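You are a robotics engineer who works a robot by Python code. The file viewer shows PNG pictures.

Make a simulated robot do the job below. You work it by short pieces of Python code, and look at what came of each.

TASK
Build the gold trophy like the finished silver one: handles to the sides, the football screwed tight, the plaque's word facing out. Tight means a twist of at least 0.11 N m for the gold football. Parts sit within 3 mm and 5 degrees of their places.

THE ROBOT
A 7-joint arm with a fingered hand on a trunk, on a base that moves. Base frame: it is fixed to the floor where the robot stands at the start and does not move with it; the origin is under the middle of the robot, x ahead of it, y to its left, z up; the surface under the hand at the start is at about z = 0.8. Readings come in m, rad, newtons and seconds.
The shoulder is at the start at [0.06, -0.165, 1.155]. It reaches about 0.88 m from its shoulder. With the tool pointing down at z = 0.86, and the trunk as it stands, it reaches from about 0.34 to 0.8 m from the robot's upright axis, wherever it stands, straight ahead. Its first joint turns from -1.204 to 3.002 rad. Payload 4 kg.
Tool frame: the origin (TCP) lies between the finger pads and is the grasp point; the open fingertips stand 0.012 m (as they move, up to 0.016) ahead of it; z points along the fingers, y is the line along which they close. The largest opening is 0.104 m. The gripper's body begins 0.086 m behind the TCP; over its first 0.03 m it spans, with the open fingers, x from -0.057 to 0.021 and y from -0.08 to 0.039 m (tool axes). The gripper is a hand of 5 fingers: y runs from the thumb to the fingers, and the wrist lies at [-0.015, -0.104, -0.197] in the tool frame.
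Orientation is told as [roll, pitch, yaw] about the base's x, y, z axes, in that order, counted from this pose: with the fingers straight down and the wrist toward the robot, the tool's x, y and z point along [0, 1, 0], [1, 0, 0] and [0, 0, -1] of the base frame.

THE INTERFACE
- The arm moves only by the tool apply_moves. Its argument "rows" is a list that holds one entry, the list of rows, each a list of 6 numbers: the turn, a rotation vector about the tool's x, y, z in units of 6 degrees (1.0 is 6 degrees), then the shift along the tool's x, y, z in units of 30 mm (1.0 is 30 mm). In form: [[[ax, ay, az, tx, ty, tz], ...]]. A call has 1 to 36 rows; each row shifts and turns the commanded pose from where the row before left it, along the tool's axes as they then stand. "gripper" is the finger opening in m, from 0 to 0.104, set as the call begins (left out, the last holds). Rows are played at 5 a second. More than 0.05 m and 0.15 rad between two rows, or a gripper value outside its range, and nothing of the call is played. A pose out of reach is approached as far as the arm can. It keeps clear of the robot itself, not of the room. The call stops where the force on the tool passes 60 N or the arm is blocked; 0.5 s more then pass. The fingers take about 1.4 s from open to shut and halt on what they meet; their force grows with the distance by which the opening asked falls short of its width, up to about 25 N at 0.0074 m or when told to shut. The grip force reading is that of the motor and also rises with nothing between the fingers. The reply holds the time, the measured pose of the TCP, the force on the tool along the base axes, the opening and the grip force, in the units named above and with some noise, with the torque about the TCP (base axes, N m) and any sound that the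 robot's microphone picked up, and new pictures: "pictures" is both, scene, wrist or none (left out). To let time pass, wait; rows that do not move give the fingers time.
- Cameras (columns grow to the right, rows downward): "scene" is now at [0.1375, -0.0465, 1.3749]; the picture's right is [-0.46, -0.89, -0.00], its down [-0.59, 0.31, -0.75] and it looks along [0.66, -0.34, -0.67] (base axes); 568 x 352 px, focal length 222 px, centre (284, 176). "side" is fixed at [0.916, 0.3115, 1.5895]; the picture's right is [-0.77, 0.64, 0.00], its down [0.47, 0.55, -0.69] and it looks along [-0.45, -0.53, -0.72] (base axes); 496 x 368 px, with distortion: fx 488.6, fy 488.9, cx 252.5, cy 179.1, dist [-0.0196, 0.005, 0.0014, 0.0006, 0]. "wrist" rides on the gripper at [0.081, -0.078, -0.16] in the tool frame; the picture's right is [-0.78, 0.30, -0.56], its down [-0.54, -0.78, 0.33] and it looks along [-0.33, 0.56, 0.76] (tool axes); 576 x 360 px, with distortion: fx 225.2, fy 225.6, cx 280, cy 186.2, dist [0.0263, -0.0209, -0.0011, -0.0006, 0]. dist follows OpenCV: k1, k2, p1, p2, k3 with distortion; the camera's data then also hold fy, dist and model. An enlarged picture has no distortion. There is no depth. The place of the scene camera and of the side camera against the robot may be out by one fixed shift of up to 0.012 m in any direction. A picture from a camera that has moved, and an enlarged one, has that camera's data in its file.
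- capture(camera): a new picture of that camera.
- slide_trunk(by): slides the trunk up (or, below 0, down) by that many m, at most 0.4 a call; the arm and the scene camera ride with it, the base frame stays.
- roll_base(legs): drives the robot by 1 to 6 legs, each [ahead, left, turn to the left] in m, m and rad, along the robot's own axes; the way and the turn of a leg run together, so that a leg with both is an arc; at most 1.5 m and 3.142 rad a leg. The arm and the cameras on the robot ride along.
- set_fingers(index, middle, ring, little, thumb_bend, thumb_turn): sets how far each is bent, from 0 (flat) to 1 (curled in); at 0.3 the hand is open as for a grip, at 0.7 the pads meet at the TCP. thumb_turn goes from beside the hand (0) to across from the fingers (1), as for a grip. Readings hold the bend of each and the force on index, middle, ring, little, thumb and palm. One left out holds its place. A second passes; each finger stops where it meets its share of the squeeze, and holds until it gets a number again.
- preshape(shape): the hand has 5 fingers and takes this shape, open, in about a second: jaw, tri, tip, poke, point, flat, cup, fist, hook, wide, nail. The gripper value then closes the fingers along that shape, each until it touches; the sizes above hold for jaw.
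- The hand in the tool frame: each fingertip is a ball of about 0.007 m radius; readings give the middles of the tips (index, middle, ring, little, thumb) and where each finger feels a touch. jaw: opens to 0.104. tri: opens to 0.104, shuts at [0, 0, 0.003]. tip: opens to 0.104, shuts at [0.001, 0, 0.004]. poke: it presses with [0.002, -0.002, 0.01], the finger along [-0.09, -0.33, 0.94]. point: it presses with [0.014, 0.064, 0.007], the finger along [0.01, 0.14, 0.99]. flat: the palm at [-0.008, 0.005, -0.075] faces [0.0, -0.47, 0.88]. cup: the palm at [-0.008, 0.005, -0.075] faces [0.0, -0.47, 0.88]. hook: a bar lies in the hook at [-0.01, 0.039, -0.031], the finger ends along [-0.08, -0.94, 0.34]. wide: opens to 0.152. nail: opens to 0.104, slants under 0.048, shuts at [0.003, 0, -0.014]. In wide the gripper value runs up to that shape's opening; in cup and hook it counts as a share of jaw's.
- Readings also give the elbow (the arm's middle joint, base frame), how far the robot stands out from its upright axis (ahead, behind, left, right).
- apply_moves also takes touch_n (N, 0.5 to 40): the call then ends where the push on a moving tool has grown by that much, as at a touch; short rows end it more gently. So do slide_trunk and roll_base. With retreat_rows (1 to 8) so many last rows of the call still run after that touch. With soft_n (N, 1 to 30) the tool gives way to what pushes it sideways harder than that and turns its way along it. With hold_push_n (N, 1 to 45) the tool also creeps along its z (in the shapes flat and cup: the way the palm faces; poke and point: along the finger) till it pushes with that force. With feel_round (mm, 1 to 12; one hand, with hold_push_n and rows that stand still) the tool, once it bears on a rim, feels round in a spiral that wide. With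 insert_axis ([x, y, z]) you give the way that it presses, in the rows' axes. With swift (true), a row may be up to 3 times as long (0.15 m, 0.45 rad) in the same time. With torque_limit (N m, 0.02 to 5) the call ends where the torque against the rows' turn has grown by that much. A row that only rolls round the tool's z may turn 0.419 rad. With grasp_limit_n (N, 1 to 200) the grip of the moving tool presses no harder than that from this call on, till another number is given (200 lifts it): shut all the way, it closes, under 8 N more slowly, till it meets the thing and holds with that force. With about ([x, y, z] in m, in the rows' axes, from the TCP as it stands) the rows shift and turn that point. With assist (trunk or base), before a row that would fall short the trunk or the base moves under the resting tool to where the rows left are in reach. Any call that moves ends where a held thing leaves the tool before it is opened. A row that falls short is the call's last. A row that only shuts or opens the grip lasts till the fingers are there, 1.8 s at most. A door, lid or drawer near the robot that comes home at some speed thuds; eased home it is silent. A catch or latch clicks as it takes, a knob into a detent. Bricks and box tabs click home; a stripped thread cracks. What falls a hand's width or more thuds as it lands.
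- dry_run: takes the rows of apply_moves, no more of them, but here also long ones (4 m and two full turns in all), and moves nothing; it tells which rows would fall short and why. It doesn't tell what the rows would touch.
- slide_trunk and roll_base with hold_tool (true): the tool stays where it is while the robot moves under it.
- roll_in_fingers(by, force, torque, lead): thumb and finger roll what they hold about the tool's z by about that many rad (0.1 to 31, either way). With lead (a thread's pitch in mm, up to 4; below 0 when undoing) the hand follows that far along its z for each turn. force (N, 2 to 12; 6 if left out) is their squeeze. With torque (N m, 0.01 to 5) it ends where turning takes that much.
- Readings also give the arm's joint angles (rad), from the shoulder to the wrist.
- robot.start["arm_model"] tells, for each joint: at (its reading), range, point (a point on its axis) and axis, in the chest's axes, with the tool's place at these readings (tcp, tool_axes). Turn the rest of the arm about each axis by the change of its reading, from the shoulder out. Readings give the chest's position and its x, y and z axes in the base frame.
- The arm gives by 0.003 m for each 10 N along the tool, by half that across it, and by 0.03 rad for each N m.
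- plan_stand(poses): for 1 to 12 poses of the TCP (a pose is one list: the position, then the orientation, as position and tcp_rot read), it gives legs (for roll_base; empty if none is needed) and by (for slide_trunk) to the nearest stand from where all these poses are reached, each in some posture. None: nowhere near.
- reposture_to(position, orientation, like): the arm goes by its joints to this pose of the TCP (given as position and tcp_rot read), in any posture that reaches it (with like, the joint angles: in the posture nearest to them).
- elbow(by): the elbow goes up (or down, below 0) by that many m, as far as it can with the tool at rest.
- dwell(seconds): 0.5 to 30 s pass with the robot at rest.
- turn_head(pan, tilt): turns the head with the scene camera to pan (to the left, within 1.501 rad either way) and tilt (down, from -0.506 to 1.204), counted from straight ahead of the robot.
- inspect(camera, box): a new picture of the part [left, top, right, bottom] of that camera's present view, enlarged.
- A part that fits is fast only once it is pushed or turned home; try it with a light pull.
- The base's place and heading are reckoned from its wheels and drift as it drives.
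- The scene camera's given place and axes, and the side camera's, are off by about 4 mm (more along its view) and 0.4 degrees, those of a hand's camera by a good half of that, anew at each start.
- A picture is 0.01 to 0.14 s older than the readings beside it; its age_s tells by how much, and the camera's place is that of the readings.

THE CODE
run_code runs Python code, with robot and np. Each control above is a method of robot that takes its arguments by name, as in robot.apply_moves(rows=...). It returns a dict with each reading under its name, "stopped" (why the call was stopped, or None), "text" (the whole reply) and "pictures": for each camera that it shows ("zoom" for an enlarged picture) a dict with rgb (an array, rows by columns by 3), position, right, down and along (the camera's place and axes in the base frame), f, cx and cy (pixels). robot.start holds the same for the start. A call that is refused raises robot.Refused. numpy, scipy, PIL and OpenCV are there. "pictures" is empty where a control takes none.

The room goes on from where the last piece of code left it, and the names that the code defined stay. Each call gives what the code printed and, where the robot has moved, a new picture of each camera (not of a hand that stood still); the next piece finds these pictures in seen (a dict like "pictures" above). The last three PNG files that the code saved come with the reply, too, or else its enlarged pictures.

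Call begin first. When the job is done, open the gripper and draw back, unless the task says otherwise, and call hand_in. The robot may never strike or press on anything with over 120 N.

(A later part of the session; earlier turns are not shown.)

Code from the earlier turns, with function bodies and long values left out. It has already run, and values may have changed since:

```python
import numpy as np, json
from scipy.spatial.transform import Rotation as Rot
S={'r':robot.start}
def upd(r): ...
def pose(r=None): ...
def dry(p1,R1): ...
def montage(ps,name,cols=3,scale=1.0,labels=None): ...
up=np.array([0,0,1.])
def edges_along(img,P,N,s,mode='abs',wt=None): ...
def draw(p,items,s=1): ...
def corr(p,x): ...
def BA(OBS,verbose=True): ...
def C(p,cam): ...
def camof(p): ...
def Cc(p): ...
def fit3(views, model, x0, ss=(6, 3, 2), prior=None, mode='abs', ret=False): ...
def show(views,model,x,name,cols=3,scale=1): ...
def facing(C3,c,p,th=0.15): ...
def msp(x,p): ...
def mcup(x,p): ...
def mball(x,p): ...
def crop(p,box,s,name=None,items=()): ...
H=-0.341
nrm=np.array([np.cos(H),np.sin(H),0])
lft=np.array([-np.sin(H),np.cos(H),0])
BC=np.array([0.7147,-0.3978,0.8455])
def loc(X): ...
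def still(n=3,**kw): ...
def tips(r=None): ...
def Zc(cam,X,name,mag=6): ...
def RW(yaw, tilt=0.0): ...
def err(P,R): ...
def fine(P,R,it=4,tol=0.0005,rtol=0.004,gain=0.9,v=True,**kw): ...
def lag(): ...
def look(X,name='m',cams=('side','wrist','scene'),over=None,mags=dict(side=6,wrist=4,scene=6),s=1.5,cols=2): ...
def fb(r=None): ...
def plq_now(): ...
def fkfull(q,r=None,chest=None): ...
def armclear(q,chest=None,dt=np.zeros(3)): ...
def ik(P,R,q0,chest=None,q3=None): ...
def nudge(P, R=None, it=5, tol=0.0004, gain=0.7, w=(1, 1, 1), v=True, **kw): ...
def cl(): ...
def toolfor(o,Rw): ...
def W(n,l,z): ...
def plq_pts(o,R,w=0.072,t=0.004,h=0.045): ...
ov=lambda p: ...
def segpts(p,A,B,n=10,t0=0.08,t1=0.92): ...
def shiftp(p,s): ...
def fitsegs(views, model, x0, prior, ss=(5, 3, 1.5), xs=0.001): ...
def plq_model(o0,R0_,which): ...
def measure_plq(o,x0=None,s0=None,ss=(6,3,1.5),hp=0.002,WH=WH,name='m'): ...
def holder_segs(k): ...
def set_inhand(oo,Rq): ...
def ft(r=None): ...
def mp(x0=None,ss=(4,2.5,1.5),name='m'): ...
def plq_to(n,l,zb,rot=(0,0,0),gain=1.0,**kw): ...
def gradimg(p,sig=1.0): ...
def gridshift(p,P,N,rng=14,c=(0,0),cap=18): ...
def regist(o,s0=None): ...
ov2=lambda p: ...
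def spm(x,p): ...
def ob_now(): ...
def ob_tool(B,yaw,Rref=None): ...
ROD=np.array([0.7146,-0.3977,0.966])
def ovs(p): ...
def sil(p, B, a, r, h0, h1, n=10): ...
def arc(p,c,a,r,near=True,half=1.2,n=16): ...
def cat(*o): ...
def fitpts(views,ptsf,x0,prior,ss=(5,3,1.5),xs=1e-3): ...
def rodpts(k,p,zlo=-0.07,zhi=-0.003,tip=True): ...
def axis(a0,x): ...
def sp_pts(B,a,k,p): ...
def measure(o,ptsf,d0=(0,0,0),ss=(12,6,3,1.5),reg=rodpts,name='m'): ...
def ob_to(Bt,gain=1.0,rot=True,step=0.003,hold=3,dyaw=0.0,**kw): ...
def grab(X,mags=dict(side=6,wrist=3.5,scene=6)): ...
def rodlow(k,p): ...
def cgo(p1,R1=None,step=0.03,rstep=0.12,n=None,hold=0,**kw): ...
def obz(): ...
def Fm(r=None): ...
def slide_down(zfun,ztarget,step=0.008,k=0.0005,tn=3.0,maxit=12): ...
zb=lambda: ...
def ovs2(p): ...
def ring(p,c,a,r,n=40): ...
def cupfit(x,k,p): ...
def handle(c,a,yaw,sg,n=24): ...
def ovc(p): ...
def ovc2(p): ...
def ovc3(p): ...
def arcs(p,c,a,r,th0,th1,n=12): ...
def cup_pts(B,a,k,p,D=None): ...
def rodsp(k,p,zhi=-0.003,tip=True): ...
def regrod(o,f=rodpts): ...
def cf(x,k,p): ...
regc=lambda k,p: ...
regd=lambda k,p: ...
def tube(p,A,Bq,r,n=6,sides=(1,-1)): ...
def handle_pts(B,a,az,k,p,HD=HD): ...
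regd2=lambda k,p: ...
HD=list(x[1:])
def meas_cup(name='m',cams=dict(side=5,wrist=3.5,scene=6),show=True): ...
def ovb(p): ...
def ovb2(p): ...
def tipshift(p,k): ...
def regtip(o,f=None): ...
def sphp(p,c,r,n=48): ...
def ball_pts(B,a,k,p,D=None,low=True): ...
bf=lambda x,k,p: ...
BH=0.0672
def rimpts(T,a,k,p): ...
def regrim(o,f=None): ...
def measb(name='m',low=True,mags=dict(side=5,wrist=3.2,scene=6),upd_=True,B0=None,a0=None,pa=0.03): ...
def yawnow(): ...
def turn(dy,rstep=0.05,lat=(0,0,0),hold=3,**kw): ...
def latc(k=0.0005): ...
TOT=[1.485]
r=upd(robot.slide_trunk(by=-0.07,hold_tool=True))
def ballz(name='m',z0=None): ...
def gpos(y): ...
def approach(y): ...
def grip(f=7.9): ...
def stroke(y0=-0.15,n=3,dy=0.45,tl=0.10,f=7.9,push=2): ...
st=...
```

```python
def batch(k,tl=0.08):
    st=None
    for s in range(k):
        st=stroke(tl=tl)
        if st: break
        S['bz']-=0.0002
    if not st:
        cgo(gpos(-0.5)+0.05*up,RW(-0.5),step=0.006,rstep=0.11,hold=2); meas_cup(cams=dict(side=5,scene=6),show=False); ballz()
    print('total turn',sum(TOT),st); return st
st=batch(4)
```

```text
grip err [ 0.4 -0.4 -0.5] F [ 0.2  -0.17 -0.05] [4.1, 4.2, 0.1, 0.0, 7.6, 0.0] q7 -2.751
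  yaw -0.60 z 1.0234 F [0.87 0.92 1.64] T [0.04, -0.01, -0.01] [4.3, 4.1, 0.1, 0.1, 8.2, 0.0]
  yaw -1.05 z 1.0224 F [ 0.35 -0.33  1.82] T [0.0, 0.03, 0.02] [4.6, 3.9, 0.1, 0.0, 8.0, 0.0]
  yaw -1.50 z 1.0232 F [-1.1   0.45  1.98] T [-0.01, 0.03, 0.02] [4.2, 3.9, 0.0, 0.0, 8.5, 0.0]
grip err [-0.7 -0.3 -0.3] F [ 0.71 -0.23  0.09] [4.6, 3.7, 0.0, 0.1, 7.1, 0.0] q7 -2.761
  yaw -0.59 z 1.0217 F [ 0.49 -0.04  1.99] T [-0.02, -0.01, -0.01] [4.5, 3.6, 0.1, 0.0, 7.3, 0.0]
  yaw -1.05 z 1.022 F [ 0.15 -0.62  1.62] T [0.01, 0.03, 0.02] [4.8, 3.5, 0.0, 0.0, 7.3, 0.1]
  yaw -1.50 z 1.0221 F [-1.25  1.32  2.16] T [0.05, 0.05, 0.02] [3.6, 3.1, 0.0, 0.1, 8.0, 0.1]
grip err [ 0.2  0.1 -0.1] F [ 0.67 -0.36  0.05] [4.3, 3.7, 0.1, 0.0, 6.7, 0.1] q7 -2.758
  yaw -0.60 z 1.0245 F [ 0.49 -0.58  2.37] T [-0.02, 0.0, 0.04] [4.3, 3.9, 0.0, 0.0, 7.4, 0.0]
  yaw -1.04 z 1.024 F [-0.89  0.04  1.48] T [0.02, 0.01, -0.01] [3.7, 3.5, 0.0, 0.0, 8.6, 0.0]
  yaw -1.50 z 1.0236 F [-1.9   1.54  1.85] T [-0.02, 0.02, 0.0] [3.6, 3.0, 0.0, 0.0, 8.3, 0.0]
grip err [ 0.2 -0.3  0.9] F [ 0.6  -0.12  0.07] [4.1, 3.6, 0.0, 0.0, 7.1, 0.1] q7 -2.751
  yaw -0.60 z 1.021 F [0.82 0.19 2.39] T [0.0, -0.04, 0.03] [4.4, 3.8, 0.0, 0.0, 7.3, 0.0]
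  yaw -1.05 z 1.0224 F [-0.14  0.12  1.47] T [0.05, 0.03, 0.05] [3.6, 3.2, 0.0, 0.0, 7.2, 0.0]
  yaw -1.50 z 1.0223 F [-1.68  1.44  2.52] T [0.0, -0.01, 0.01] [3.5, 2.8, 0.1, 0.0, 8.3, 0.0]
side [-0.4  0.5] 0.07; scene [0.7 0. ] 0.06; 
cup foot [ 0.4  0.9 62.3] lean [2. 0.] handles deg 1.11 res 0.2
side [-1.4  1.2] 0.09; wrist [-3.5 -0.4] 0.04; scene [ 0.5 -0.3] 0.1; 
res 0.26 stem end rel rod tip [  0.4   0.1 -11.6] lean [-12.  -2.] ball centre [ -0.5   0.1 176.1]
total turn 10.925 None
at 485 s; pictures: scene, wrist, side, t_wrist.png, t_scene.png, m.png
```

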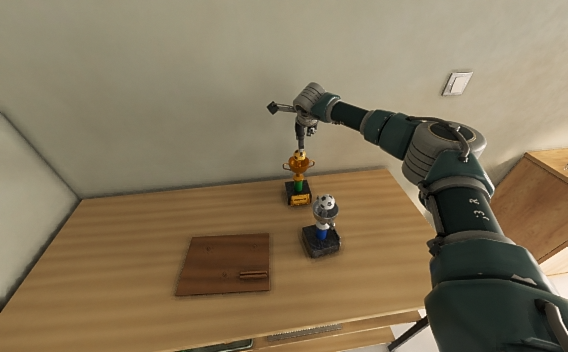

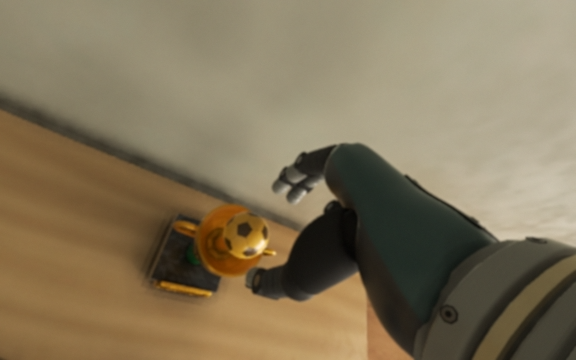

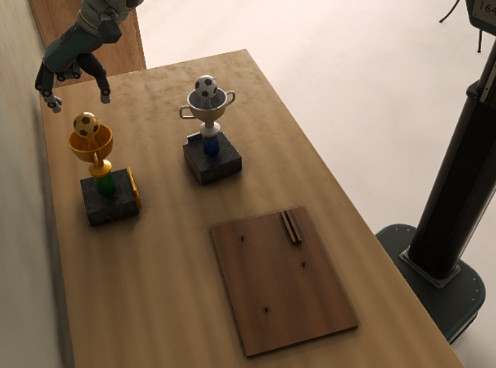

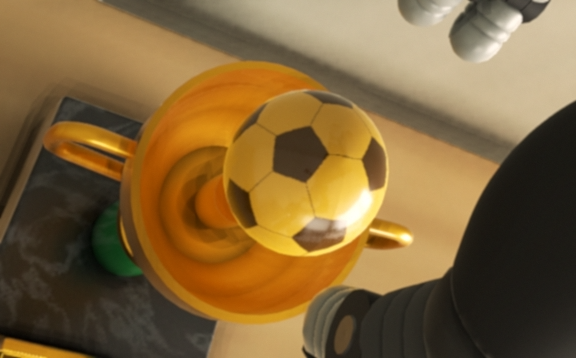

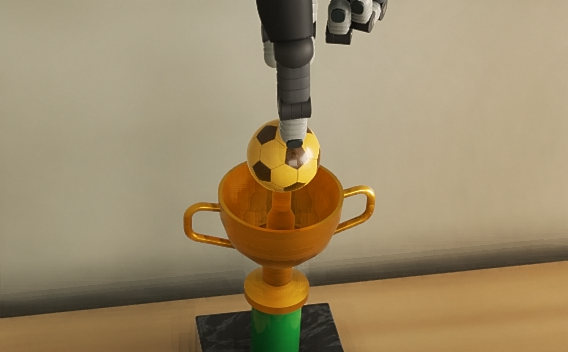

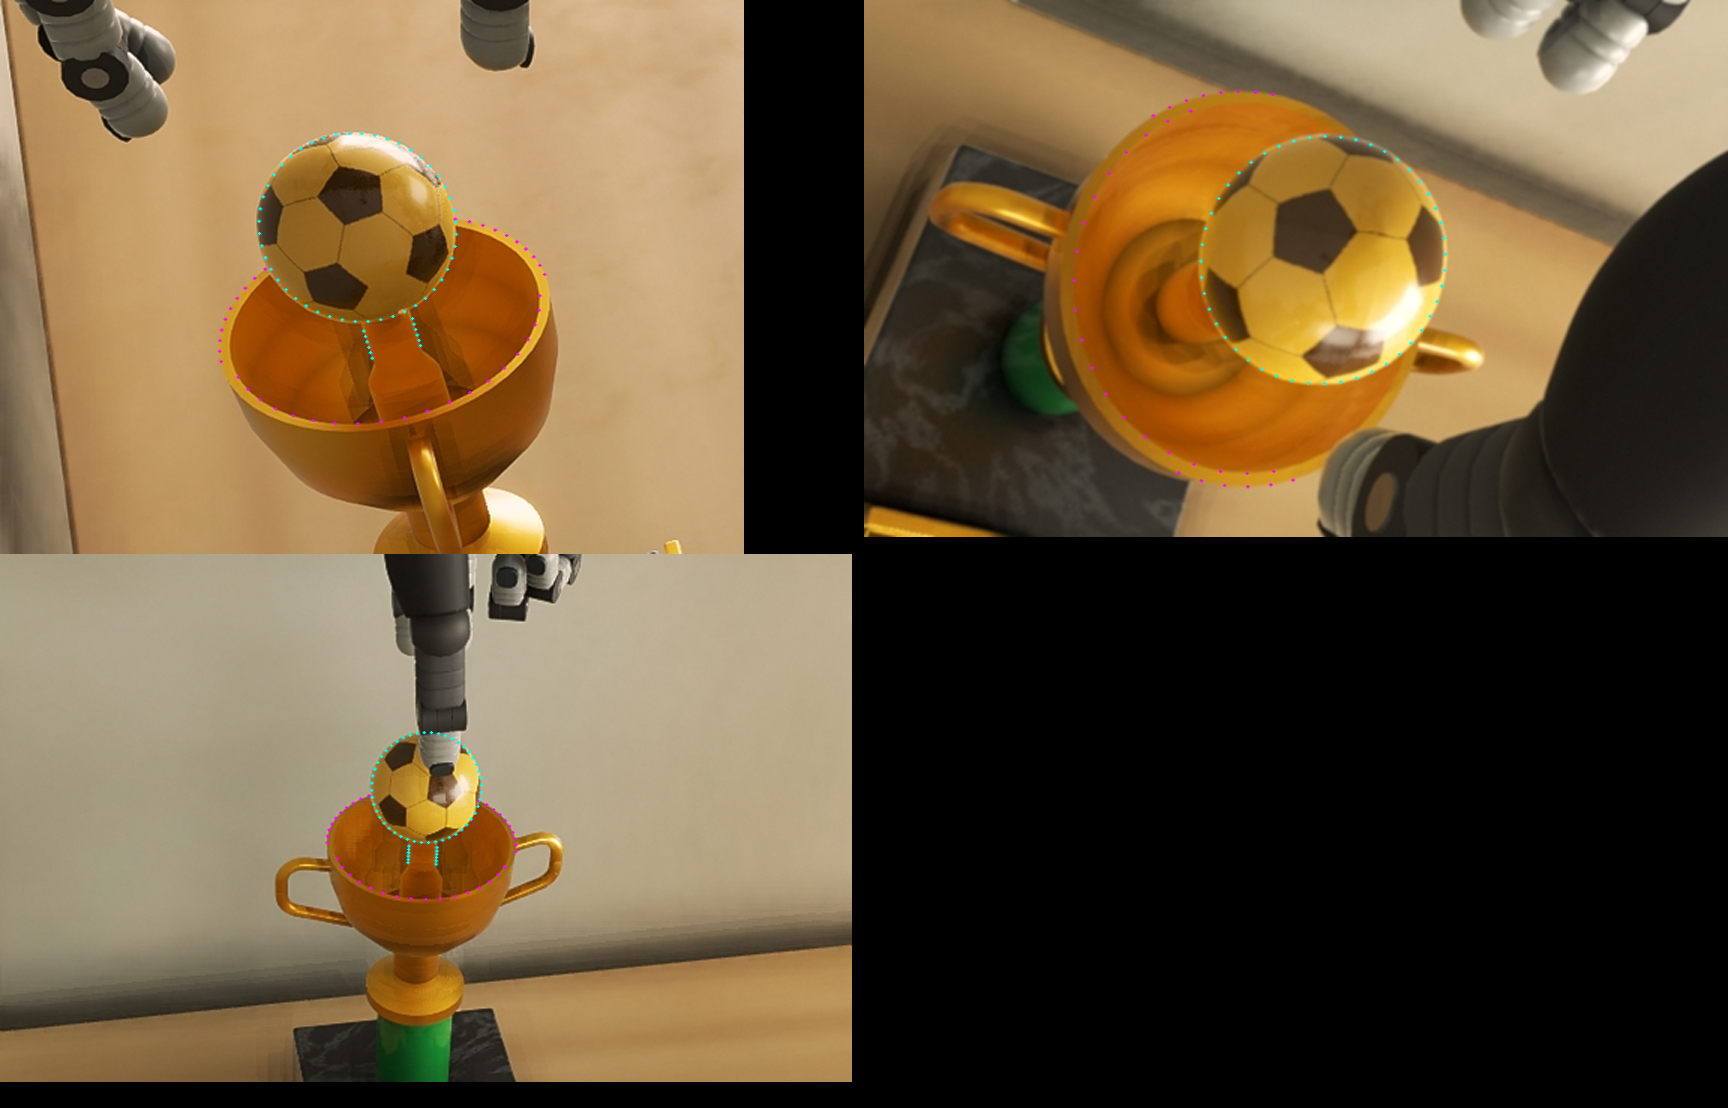

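```python
def hang():
    p=shiftp(Zc('side',W(0,0,125),'t_side',mag=6),(-0.5,0.6)); Bq=W(0.4,0.6,62)
    u=lambda az:np.array([np.cos(az),np.sin(az),0])
    def f(x,k,p):
        q=lambda rho,h:Bq+rho*u(x[0])+h*up; return cat(tube(p,q(0.046,HD[0]),q(0.053,HD[0]),HD[3],5),tube(p,q(HD[1],HD[0]-0.007),q(HD[1],HD[2]+0.005),HD[3],10))
    best=None
    for d in(0,-0.04,-0.08,-0.12):
        x,e,P=fitpts({'side':p},f,[S['az']+d],[1],ss=(4,2,1.5)); Pp,N=f(x,'side',p); m=edges_along(p['rgb'],Pp,N,1)[1].mean()
        if best is None or m>best[0]*1.05: best=(m,x[0])
    return round(float(np.degrees(best[1]-H-np.pi/2)),2)
print('handles',hang())
def batch(k,tl=0.08):
    st=None
    for s in range(k):
        st=stroke(tl=tl); h=hang(); print('handles',h)
        if st or abs(h-1)>1.5: break
        S['bz']-=0.0002
    if not st:
        cgo(gpos(-0.5)+0.05*up,RW(-0.5),step=0.006,rstep=0.11,hold=2); meas_cup(cams=dict(side=5,scene=6),show=False); ballz()
    print('total turn',sum(TOT),st); return st
st=batch(5)
```

```text
handles 0.82
grip err [-0.5  0.  -0.2] F [0.56 0.39 0.04] [4.7, 3.5, 0.0, 0.0, 7.3, 0.0] q7 -2.756
  yaw -0.60 z 1.0217 F [0.29 0.44 1.79] T [0.01, 0.05, 0.0] [4.9, 3.7, 0.0, 0.1, 7.8, 0.1]
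  yaw -1.05 z 1.0223 F [-0.36 -1.07  1.77] T [-0.01, 0.0, 0.0] [5.0, 3.8, 0.1, 0.0, 7.7, 0.0]
  yaw -1.50 z 1.022 F [-0.64  0.76  2.01] T [0.09, 0.04, 0.03] [3.7, 2.7, 0.0, 0.1, 8.5, 0.0]
handles 0.83
grip err [0.3 1.1 0.8] F [ 0.62 -0.11  0.  ] [4.8, 2.8, 0.0, 0.1, 6.6, 0.0] q7 -2.773
  yaw -0.59 z 1.0231 F [ 0.13 -0.03  1.8 ] T [0.0, 0.03, 0.03] [4.9, 2.7, 0.0, 0.0, 7.2, 0.0]
  yaw -1.04 z 1.0236 F [-1.77  0.03  1.79] T [0.02, 0.01, 0.03] [4.7, 3.0, 0.0, 0.1, 8.0, 0.1]
  yaw -1.50 z 1.0231 F [-0.99  1.12  2.36] T [0.04, 0.02, 0.02] [4.0, 2.8, 0.0, 0.1, 8.1, 0.1]
handles 0.82
grip err [-1.7 -0.3  0.5] F [ 0.46  0.39 -0.04] [4.3, 3.4, 0.0, 0.0, 7.6, 0.1] q7 -2.77
  yaw -0.60 z 1.0211 F [-0.2  -0.79  1.96] T [0.03, -0.04, 0.01] [4.2, 4.1, 0.1, 0.1, 7.6, 0.0]
  yaw -1.05 z 1.0207 F [-0.84 -1.33  2.34] T [-0.01, 0.0, 0.04] [4.8, 4.0, 0.0, 0.1, 7.7, 0.0]
  yaw -1.50 z 1.0206 F [-0.38  1.52  1.96] T [0.02, -0.02, 0.02] [3.8, 3.4, 0.0, 0.0, 8.6, 0.0]
handles 0.81
grip err [ 0.  -0.5 -0.8] F [ 0.65 -0.23  0.05] [4.1, 3.9, 0.0, 0.0, 6.6, 0.1] q7 -2.765
  yaw -0.60 z 1.0227 F [0.57 0.01 2.24] T [0.0, -0.04, -0.03] [4.3, 4.0, 0.0, 0.1, 7.3, 0.1]
  yaw -1.05 z 1.0233 F [0.4  1.21 2.43] T [0.03, -0.03, 0.01] [4.2, 3.4, 0.1, 0.0, 8.1, 0.0]
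  yaw -1.50 z 1.022 F [-0.8   1.78  2.05] T [0.0, 0.03, -0.01] [3.6, 3.3, 0.0, 0.0, 8.6, 0.0]
handles 0.81
grip err [0.  0.  0.8] F [ 0.93  0.09 -0.11] [4.8, 3.2, 0.0, 0.1, 6.7, 0.0] q7 -2.761
  yaw -0.60 z 1.0209 F [0.45 0.51 2.52] T [-0.02, -0.04, 0.02] [4.4, 3.1, 0.1, 0.0, 7.1, 0.0]
  yaw -1.05 z 1.02 F [-1.73 -1.73  1.74] T [0.0, -0.01, 0.01] [4.5, 3.4, 0.1, 0.0, 7.1, 0.1]
  yaw -1.50 z 1.0198 F [-1.32  1.49  1.63] T [0.03, 0.0, 0.02] [3.9, 2.6, 0.1, 0.0, 8.3, 0.0]
handles 0.81
side [-0.4  0.5] 0.06; scene [0.8 0.2] 0.06; 
cup foot [ 0.4  0.8 62.4] lean [2. 1.] handles deg 1.14 res 0.21
side [-1.4  1.2] 0.09; wrist [-6.9  0.8] 0.01; scene [ 0.5 -0.2] 0.1; 
res 0.23 stem end rel rod tip [  0.3   0.1 -12.6] lean [-10.  -1.] ball centre [ -0.5   0.  175.1]
total turn 17.661 None
at 578 s; pictures: scene, wrist, side, t_wrist.png, t_scene.png, m.png
```

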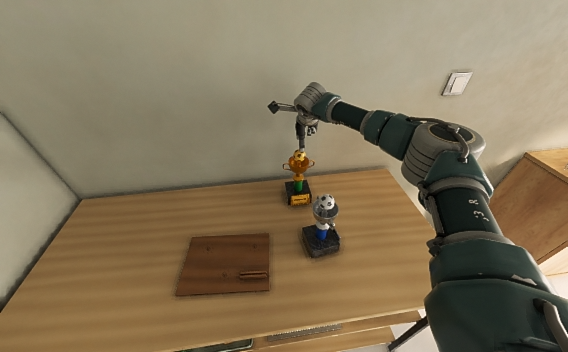

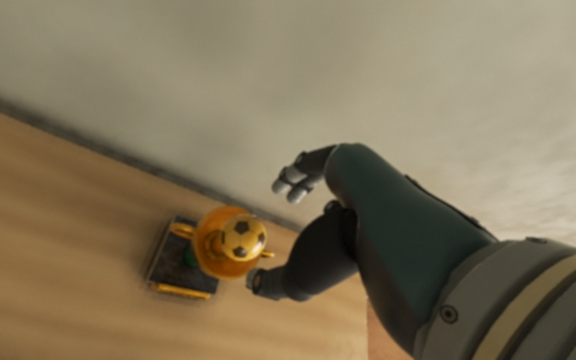

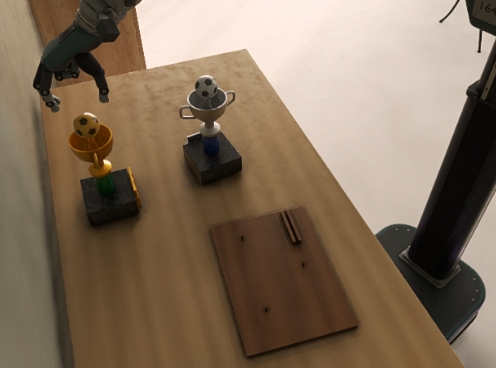

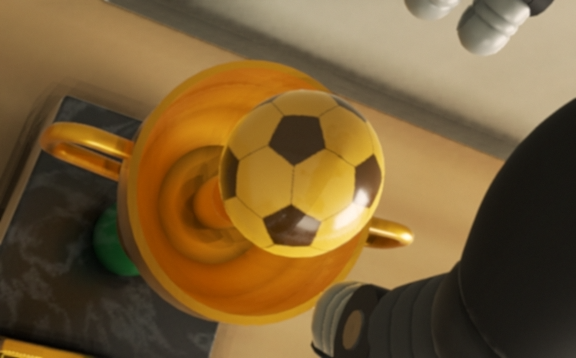

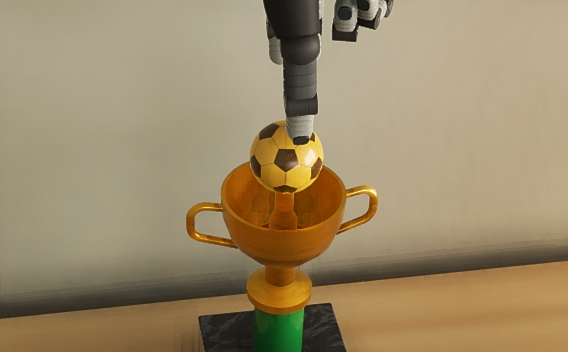

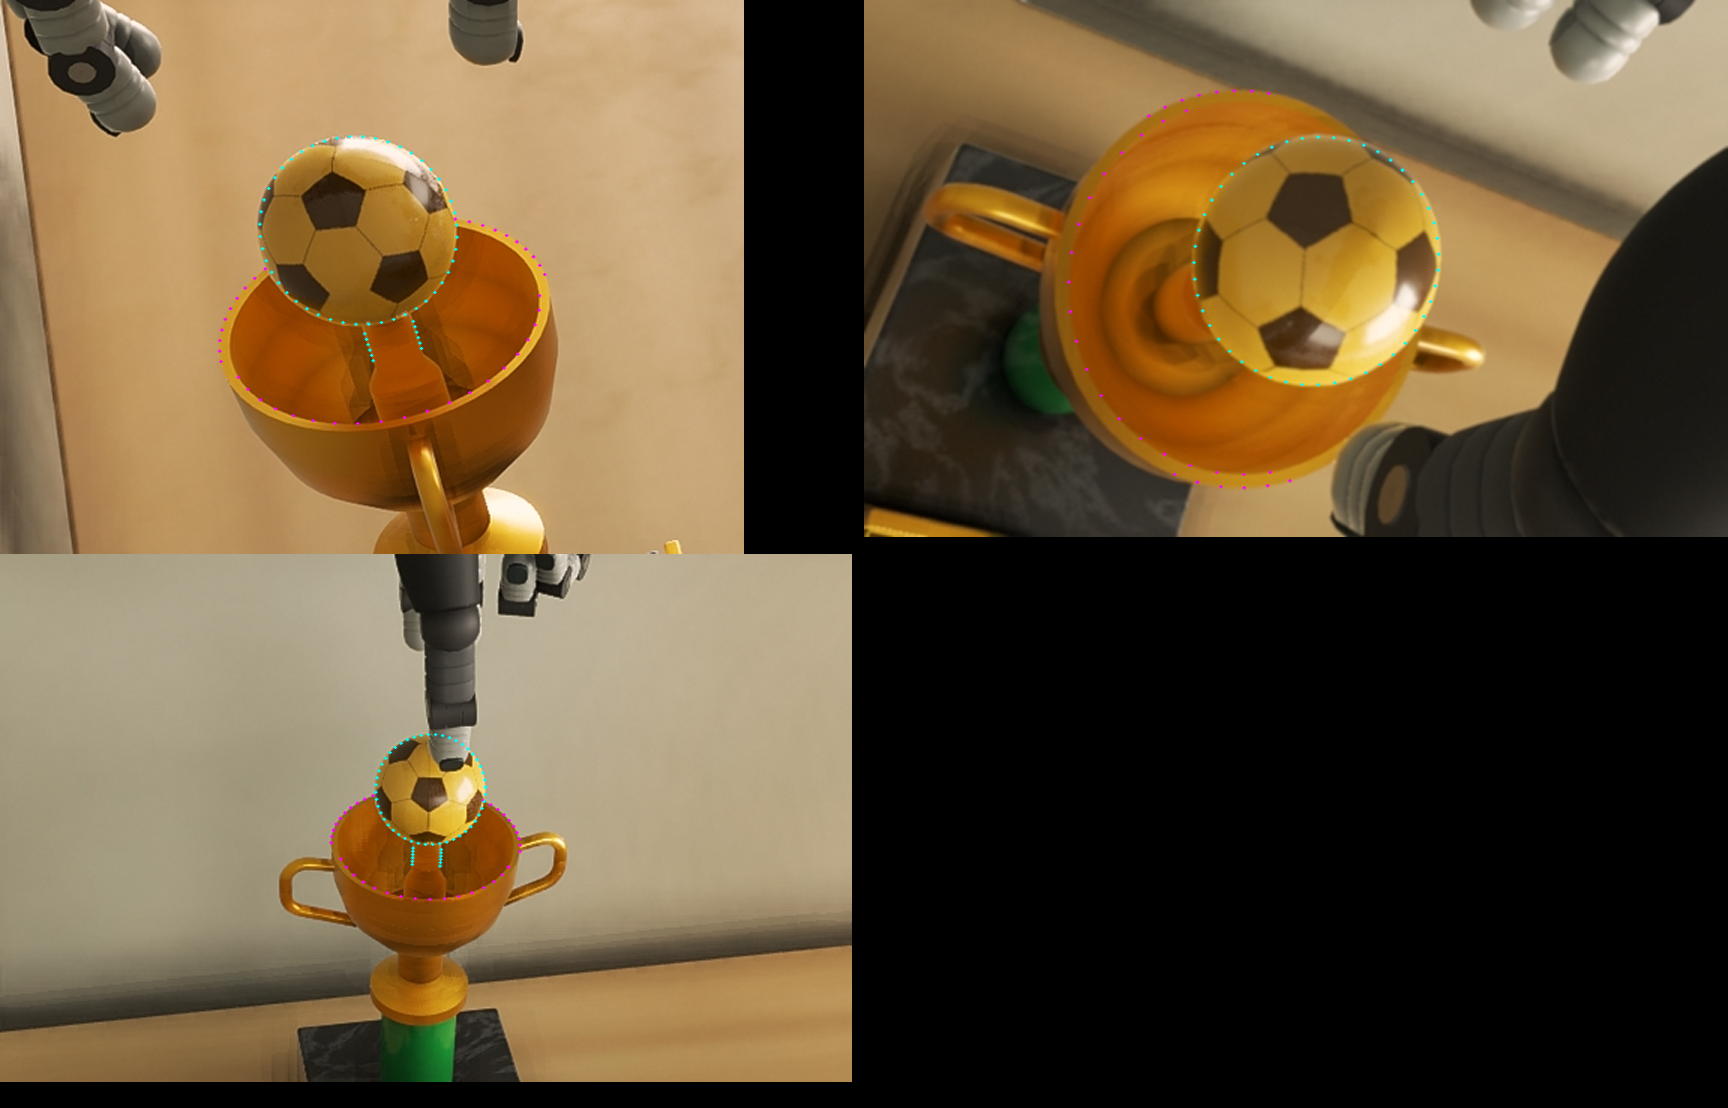

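```python
def stroke(y0=-0.15,n=3,dy=0.45,tl=0.10,f=7.9,push=2,rstep=0.04):
    e=approach(y0); r=grip(f); print('grip err',e,'F',Fm(),r['finger forces']); ya=yawnow(); st=None
    for i in range(n):
        r=turn(-dy,rstep=rstep,lat=latc()+(gpos(-dy)-gpos(0)),hold_push_n=push,torque_limit=tl); h=hang()
        print('  yaw %.2f'%yawnow(),'z',r['position'][2],'F',Fm(),'T',r['wrist_torque'],r['finger forces'],'handles',h)
        st=r['stopped'] or ('cup turned' if abs(h-0.8)>1.2 else None) or ('torque' if r['wrist_torque'][2]>0.085 else None)
        if st: break
    TOT.append(ya-yawnow())
    if not st: still(5,gripper=0.066)
    return st
st=batch(6,tl=0.07)
```

```text
grip err [ 0.8 -0.2  0.5] F [ 1.05 -0.36  0.06] [4.5, 4.1, 0.0, 0.0, 6.8, 0.0]
  yaw -0.60 z 1.0209 F [1.12 0.97 2.04] T [-0.02, 0.02, -0.02] [4.7, 3.5, 0.0, 0.0, 7.0, 0.1] handles 0.81
  yaw -1.05 z 1.0199 F [0.36 0.3  2.31] T [-0.01, -0.03, 0.02] [4.1, 2.3, 0.1, 0.0, 7.3, 0.1] handles 0.81
  yaw -1.50 z 1.0199 F [-1.42  1.58  2.41] T [0.03, 0.03, 0.02] [3.5, 3.1, 0.0, 0.1, 8.2, 0.0] handles 0.79
handles 0.78
grip err [-0.2 -1.2  0.2] F [ 1.18 -0.39  0.07] [5.0, 3.8, 0.0, 0.0, 6.8, 0.1]
  yaw -0.60 z 1.0223 F [1.72 0.06 1.84] T [-0.04, -0.04, 0.0] [5.2, 3.6, 0.1, 0.0, 7.1, 0.0] handles 0.82
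  yaw -1.05 z 1.0221 F [0.83 0.04 1.87] T [-0.02, 0.01, 0.02] [4.8, 3.2, 0.0, 0.0, 7.8, 0.0] handles 0.83
  yaw -1.50 z 1.0221 F [-0.65  1.4   2.68] T [0.09, 0.0, 0.03] [4.0, 3.1, 0.1, 0.1, 8.2, 0.1] handles 0.8
handles 0.81
grip err [ 0.8 -0.4  0.7] F [ 1.89 -0.24  0.16] [5.0, 3.9, 0.1, 0.1, 6.2, 0.1]
  yaw -0.60 z 1.0206 F [1.3  0.94 2.35] T [0.02, 0.0, 0.02] [4.3, 3.4, 0.0, 0.0, 7.2, 0.0] handles 0.86
  yaw -1.06 z 1.0192 F [-3.14 -0.19  1.75] T [0.06, 0.05, 0.02] [4.0, 3.4, 0.0, 0.0, 8.3, 0.0] handles 0.82
  yaw -1.50 z 1.021 F [-1.26  1.56  1.78] T [0.04, 0.04, 0.04] [3.9, 2.9, 0.0, 0.0, 8.2, 0.0] handles 0.81
handles 0.82
grip err [-1.4 -0.2 -0.6] F [ 0.71 -0.05  0.06] [4.7, 4.1, 0.1, 0.0, 7.2, 0.1]
  yaw -0.60 z 1.0216 F [ 0.91 -0.06  1.77] T [-0.02, 0.04, 0.03] [4.8, 4.0, 0.0, 0.0, 7.9, 0.0] handles 0.83
  yaw -1.05 z 1.0209 F [-0.62 -1.48  1.71] T [-0.03, 0.01, 0.01] [4.5, 4.3, 0.0, 0.0, 7.8, 0.0] handles 0.81
  yaw -1.50 z 1.0201 F [-2.37  1.11  2.12] T [-0.02, 0.03, 0.0] [3.6, 3.8, 0.0, 0.0, 8.2, 0.0] handles 0.8
handles 0.81
grip err [-0.6 -0.3 -0.2] F [ 0.91  0.01 -0.12] [4.2, 3.8, 0.1, 0.0, 6.6, 0.1]
  yaw -0.60 z 1.0219 F [1.3  1.16 1.55] T [0.01, -0.04, 0.01] [4.2, 3.6, 0.0, 0.1, 7.0, 0.0] handles 0.82
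  yaw -1.05 z 1.0221 F [-0.86 -1.26  2.02] T [0.01, 0.04, -0.01] [3.5, 4.0, 0.0, 0.1, 6.9, 0.0] handles 0.82
  yaw -1.50 z 1.0216 F [-0.71  0.63  1.78] T [-0.02, 0.01, 0.02] [3.4, 3.4, 0.0, 0.0, 7.7, 0.0] handles 0.78
handles 0.81
grip err [-0.7  0.6 -0.4] F [ 0.34 -0.24  0.03] [3.8, 3.4, 0.0, 0.0, 7.2, 0.0]
  yaw -0.59 z 1.0207 F [-0.41 -2.47  2.01] T [-0.02, 0.02, 0.03] [4.3, 4.0, 0.1, 0.0, 7.5, 0.1] handles 0.81
  yaw -1.05 z 1.02 F [0.25 0.73 2.29] T [0.01, 0.01, 0.05] [4.3, 3.1, 0.0, 0.0, 8.3, 0.0] handles 0.34
  yaw -1.50 z 1.0193 F [-1.43  1.33  2.06] T [0.03, 0.04, 0.02] [3.8, 3.6, 0.0, 0.1, 8.5, 0.1] handles -0.13
handles -0.14
side [-0.3  0.5] 0.08; scene [0.9 0.2] 0.05; 
cup foot [ 0.4  0.8 62.3] lean [2. 1.] handles deg 0.28 res 0.2
side [-1.4  1.1] 0.08; wrist [-3.2 -0.8] 0.04; scene [ 0.6 -0.2] 0.1; 
res 0.26 stem end rel rod tip [  0.1   0.2 -13.6] lean [-3.  0.] ball centre [ -0.2   0.3 174.1]
total turn 25.76 None
at 703 s; pictures: scene, wrist, side, t_wrist.png, t_scene.png, m.png
```

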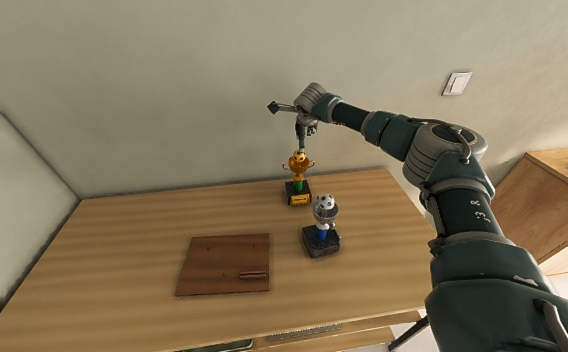

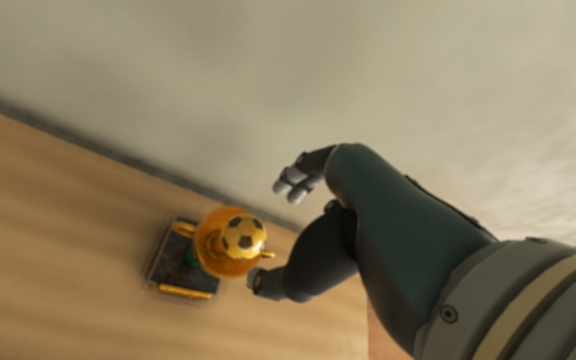

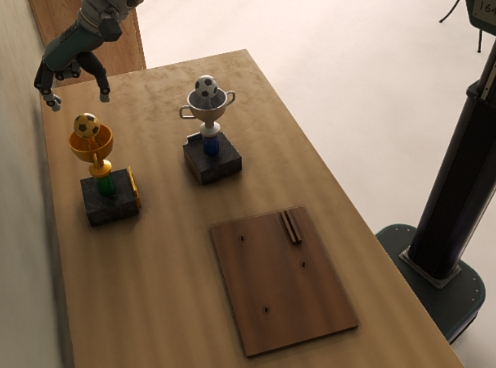

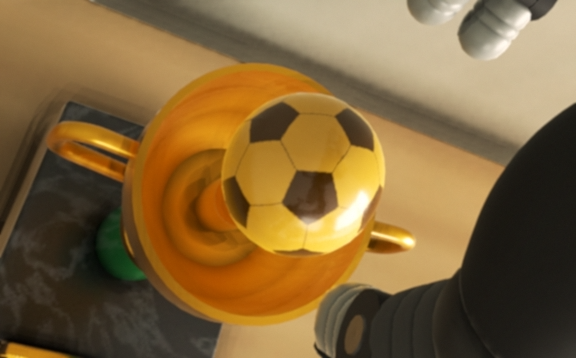

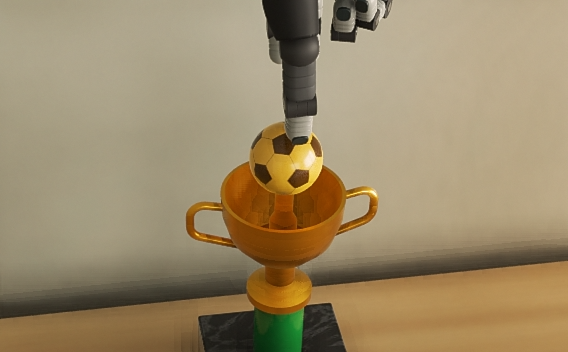

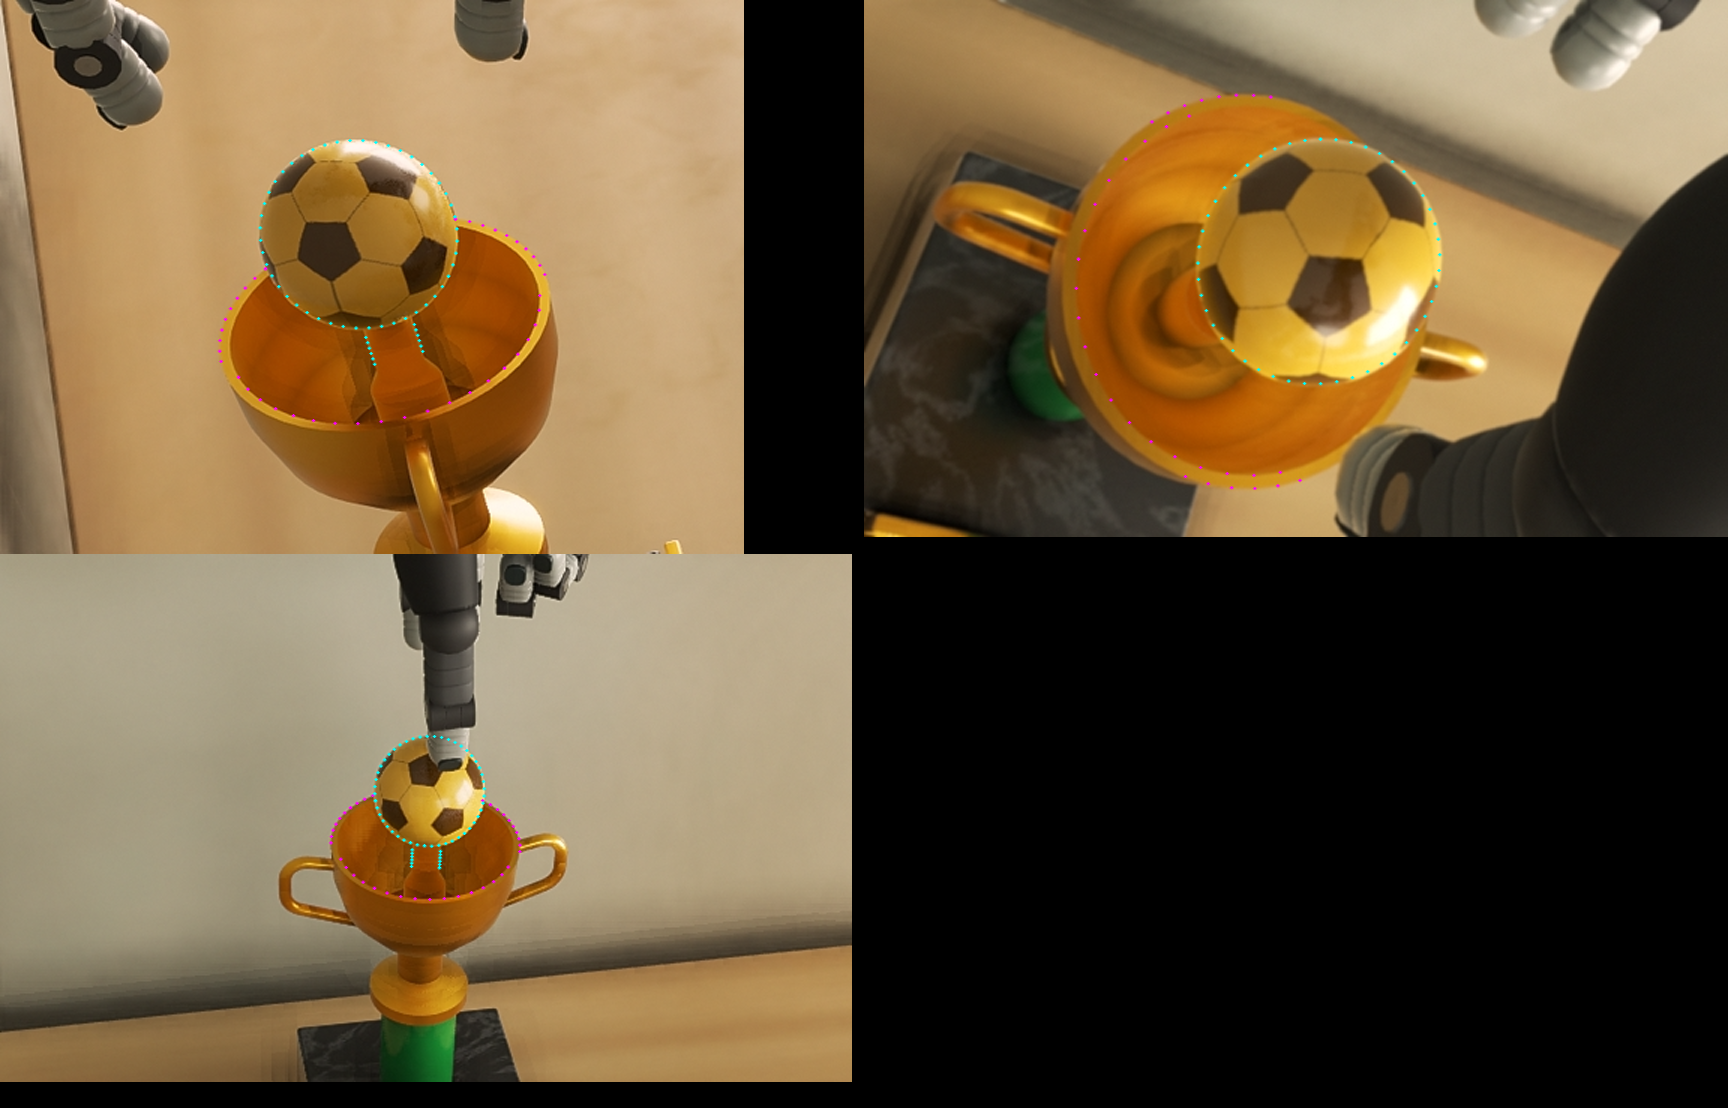

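```python
def Tm(n=8):
    T=[];F=[]
    for i in range(n):
        r=upd(robot.dwell(seconds=0.5)); T.append(r['wrist_torque']); F.append(r['mean force'])
        snd=[l for l in r['text'].split('\n') if 'sound' in l.lower()]
        if snd: print(snd)
    return np.mean(T,0),np.mean(F,0),np.array(T)[:,2]
def basepose(show=False):
    p=shiftp(Zc('side',W(0,0,-5),'t_side',mag=5.5),(-1.2,0.6))
    def f(x,k,p):
        Rz=Rot.from_euler('z',x[2]).as_matrix(); w=lambda n,l,z:BC+x[0]*nrm+x[1]*lft+Rz@(W(n,l,z)-BC)
        return cat(segpts(p,w(50,50,0),w(50,-50,0),14),segpts(p,w(-50,-50,0),w(50,-50,0),6,0.06,0.25),segpts(p,w(-50,-50,0),w(50,-50,0),4,0.85,0.97),segpts(p,w(50,50,0),w(50,50,-41),6),segpts(p,w(-58.5,40,-4),w(-58.5,40,-35.5),8),segpts(p,w(-58.5,40,-4),w(-50,40,-4),4),segpts(p,w(-50,50,0),w(-50,50,-41),6,0.5))
    x,e,P=fitpts({'side':p},f,S.get('bp',[0,0,0]),[0.02,0.02,0.5],ss=(5,3,1.5)); S['bp']=x
    if show: montage([draw(p,[(P['side'],(0,255,255))],1.5)],'mb',cols=1)
    return np.round([x[0]*1000,x[1]*1000,np.degrees(x[2])],2)
print('base',basepose(True))
e=approach(-0.15); T0_,F0_,_=Tm(12); print('bias',T0_,F0_)
r=grip(12); fb(); T,F,_=Tm(6); print('gripped',T,F)
LOG=[]
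def tstep(dy=0.15,tl=0.09):
    r=turn(-dy,rstep=0.025,lat=latc()+(gpos(-dy)-gpos(0)),hold=2,torque_limit=tl); T,F,tz=Tm(6); h=hang(); b=basepose()
    LOG.append((yawnow(),T[2])); print('yaw %.3f Tz %.3f'%(yawnow(),T[2]),tz,'F',np.round(F,1),S['r']['finger forces'],'handles',h,'base',b); return T[2],h,r['stopped']
for i in range(8):
    tz,h,st=tstep()
    if tz>0.09 or h<-2 or st: break
```

```text
base [-0.16 -0.19 -0.14]
bias [ 0.0092  0.0017 -0.0092] [-0.115  -0.0658 -0.0225]
stop: None pos [0.7154, -0.3988, 1.0217] [-0.002, -0.004, -0.15] F [0.68, -0.1, 0.13] T [-0.01, -0.06, 0.0] open 0.0373 11.9 [7.0, 5.9, 0.0, 0.1, 11.8, 0.1]
gripped [-0.005  -0.0267 -0.0133] [ 1.1267 -0.7217  0.515 ]
yaw -0.292 Tz 0.018 [0.05 0.03 0.02 0.   0.   0.01] F [ 0.3 -0.1  0.3] [7.3, 5.0, 0.0, 0.1, 12.2, 0.1] handles -0.34 base [-0.18 -0.18 -0.14]
yaw -0.448 Tz 0.043 [0.02 0.05 0.02 0.07 0.04 0.06] F [-1.  -1.7  0.1] [7.5, 5.3, 0.0, 0.0, 12.5, 0.0] handles -0.48 base [-0.18 -0.15 -0.12]
yaw -0.594 Tz 0.047 [0.07 0.07 0.05 0.05 0.03 0.01] F [-3.1  0.6  0.3] [6.3, 4.4, 0.0, 0.0, 13.5, 0.0] handles -0.55 base [-0.07 -0.09 -0.21]
yaw -0.746 Tz 0.050 [0.04 0.04 0.08 0.04 0.04 0.06] F [0.6 0.3 0.3] [7.4, 4.5, 0.1, 0.0, 11.9, 0.0] handles -0.99 base [-0.08 -0.1  -0.25]
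yaw -0.898 Tz 0.058 [0.04 0.08 0.04 0.08 0.06 0.05] F [0.8 0.8 0.2] [7.8, 4.3, 0.0, 0.0, 12.2, 0.1] handles -1.16 base [-0.08 -0.1  -0.25]
yaw -1.040 Tz 0.093 [0.07 0.11 0.09 0.09 0.08 0.12] F [1.1 0.9 0.3] [6.9, 4.9, 0.0, 0.0, 11.8, 0.0] handles -1.33 base [-0.07 -0.13 -0.3 ]
at 747 s; pictures: scene, wrist, side, mb.png, t_side.png
```

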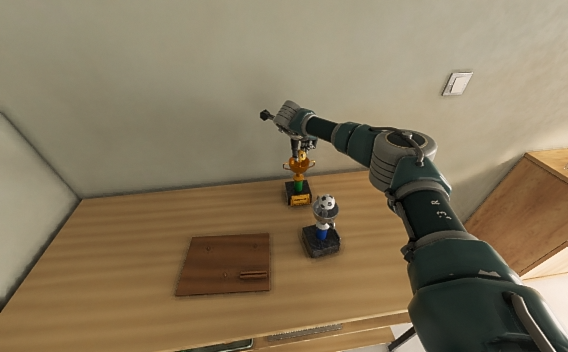

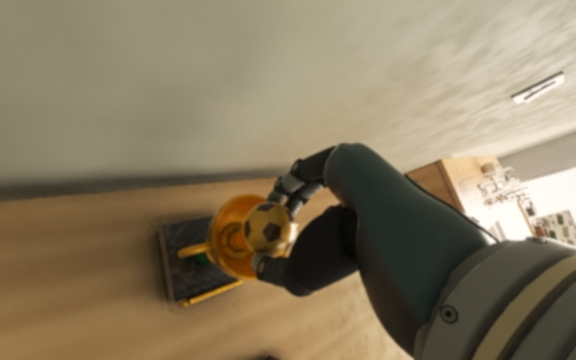

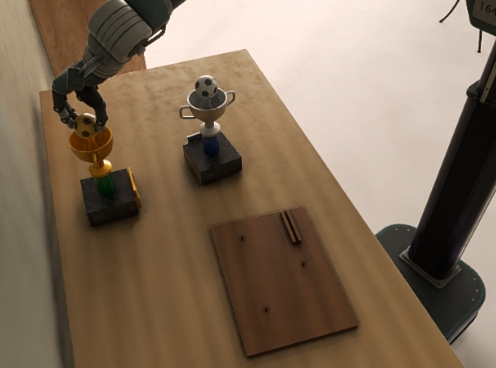

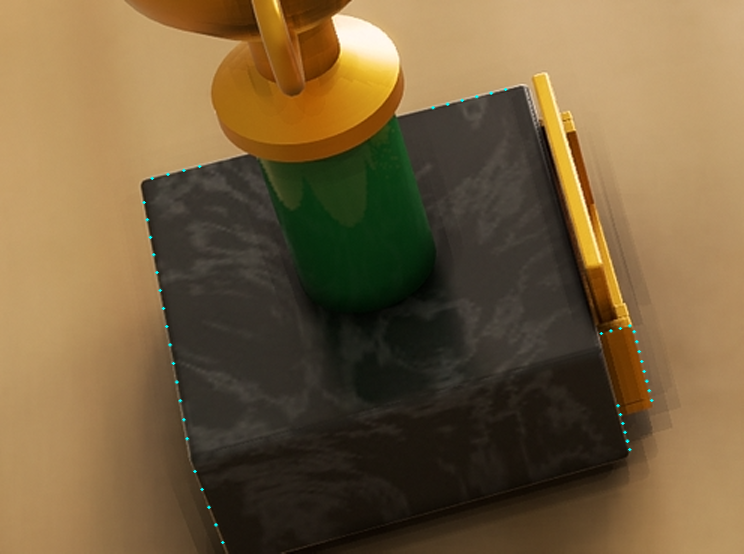

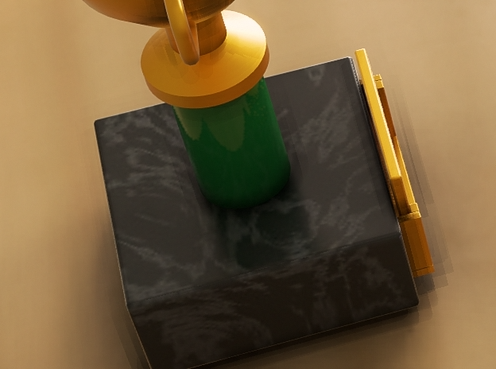

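```python
for i in range(4):
    tz,h,st=tstep(0.125)
    if tz>0.16 or h<-3 or st or yawnow()<-1.5: break
ft()
```

```text
yaw -1.172 Tz 0.102 [0.13 0.07 0.08 0.11 0.12 0.1 ] F [-0.4 -0.8  2.7] [7.1, 5.6, 0.0, 0.0, 11.5, 0.1] handles -1.57 base [-0.09 -0.1  -0.25]
yaw -1.293 Tz 0.113 [0.09 0.14 0.11 0.12 0.09 0.13] F [ 1.4 -0.5  0.6] [7.4, 4.8, 0.0, 0.1, 11.2, 0.0] handles -1.8 base [-0.08 -0.11 -0.33]
yaw -1.413 Tz 0.140 [0.16 0.15 0.13 0.13 0.13 0.14] F [-0.5  0.7  3.4] [6.8, 4.2, 0.0, 0.0, 12.4, 0.0] handles -2.01 base [-0.1  -0.11 -0.29]
yaw -1.541 Tz 0.153 [0.15 0.15 0.17 0.15 0.15 0.15] F [-3.1  0.8  1.2] [7.5, 4.4, 0.1, 0.0, 13.0, 0.0] handles -2.81 base [ 0.13 -0.24 -0.28]
   tips [[9.0, 26.4, 3.8], [-10.9, 24.5, 4.4], [0.3, -28.8, 3.2]] f [7.5, 4.4, 0.1, 0.0, 13.0, 0.0] bend [0.56, 0.57, 1.0, 1.0, 0.55, 1.0]
at 766 s; pictures: scene, wrist, side, t_side.png
```

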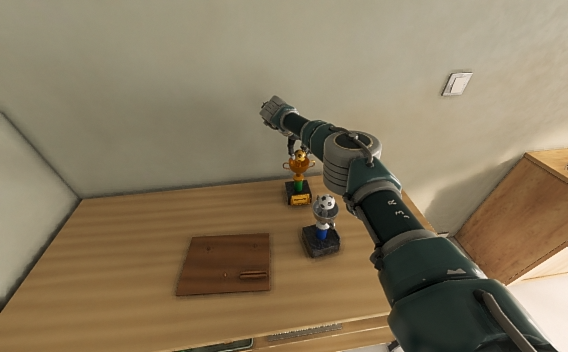

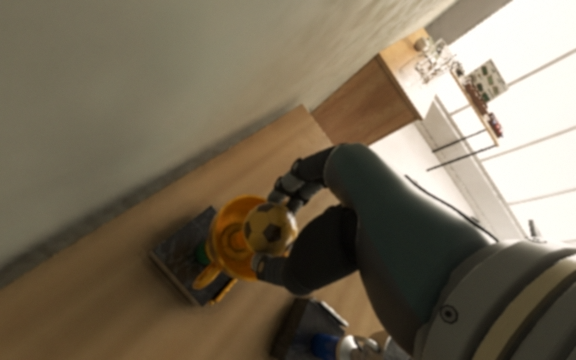

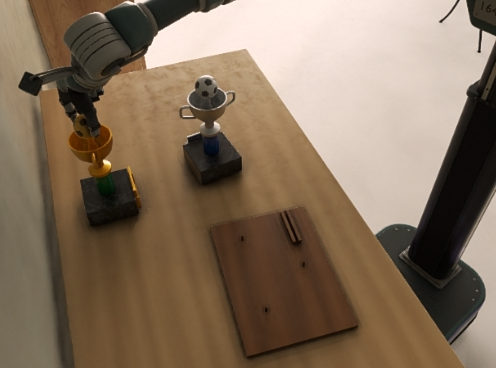

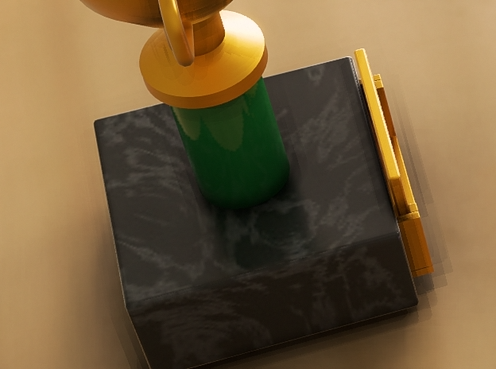

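```python
def ballimg(): return Zc('side',W(0,0,174),'t_ball',mag=6)
bi0=ballimg()
r=still(5,gripper=0.066); T,F,tz=Tm(10); print('unloaded',T,F); print('handles',hang(),'base',basepose())
cgo(gpos(-1.0)+0.003*up,RW(-1.0),rstep=0.1); cgo(gpos(-0.5)+0.05*up,RW(-0.5),step=0.006,rstep=0.11,hold=2)
S['az']=H+np.pi/2-0.035
meas_cup(cams=dict(side=5,scene=6),name='m0'); ballz(); bi1=ballimg(); print('handles',hang(),'base',basepose())
```

```text
unloaded [-0.008 -0.     0.003] [-0.02  -0.013 -0.093]
handles -2.23 base [-0.03  0.01 -0.4 ]
side [-0.5  0.9] 0.04; scene [ 0.6 -0. ] 0.08; 
cup foot [ 0.4  0.8 62.2] lean [2. 1.] handles deg -1.93 res 0.21
side [-1.6  1.6] 0.12; wrist [-3.1  2.6] 0.03; scene [ 0.3 -0.2] 0.1; 
res 0.26 stem end rel rod tip [  0.5   0.  -13.8] lean [-12.  -2.] ball centre [ -0.5  -0.  173.9]
handles -2.22 base [-0.03  0.01 -0.41]
at 778 s; pictures: scene, wrist, side, m.png, t_ball.png, t_side.png
```

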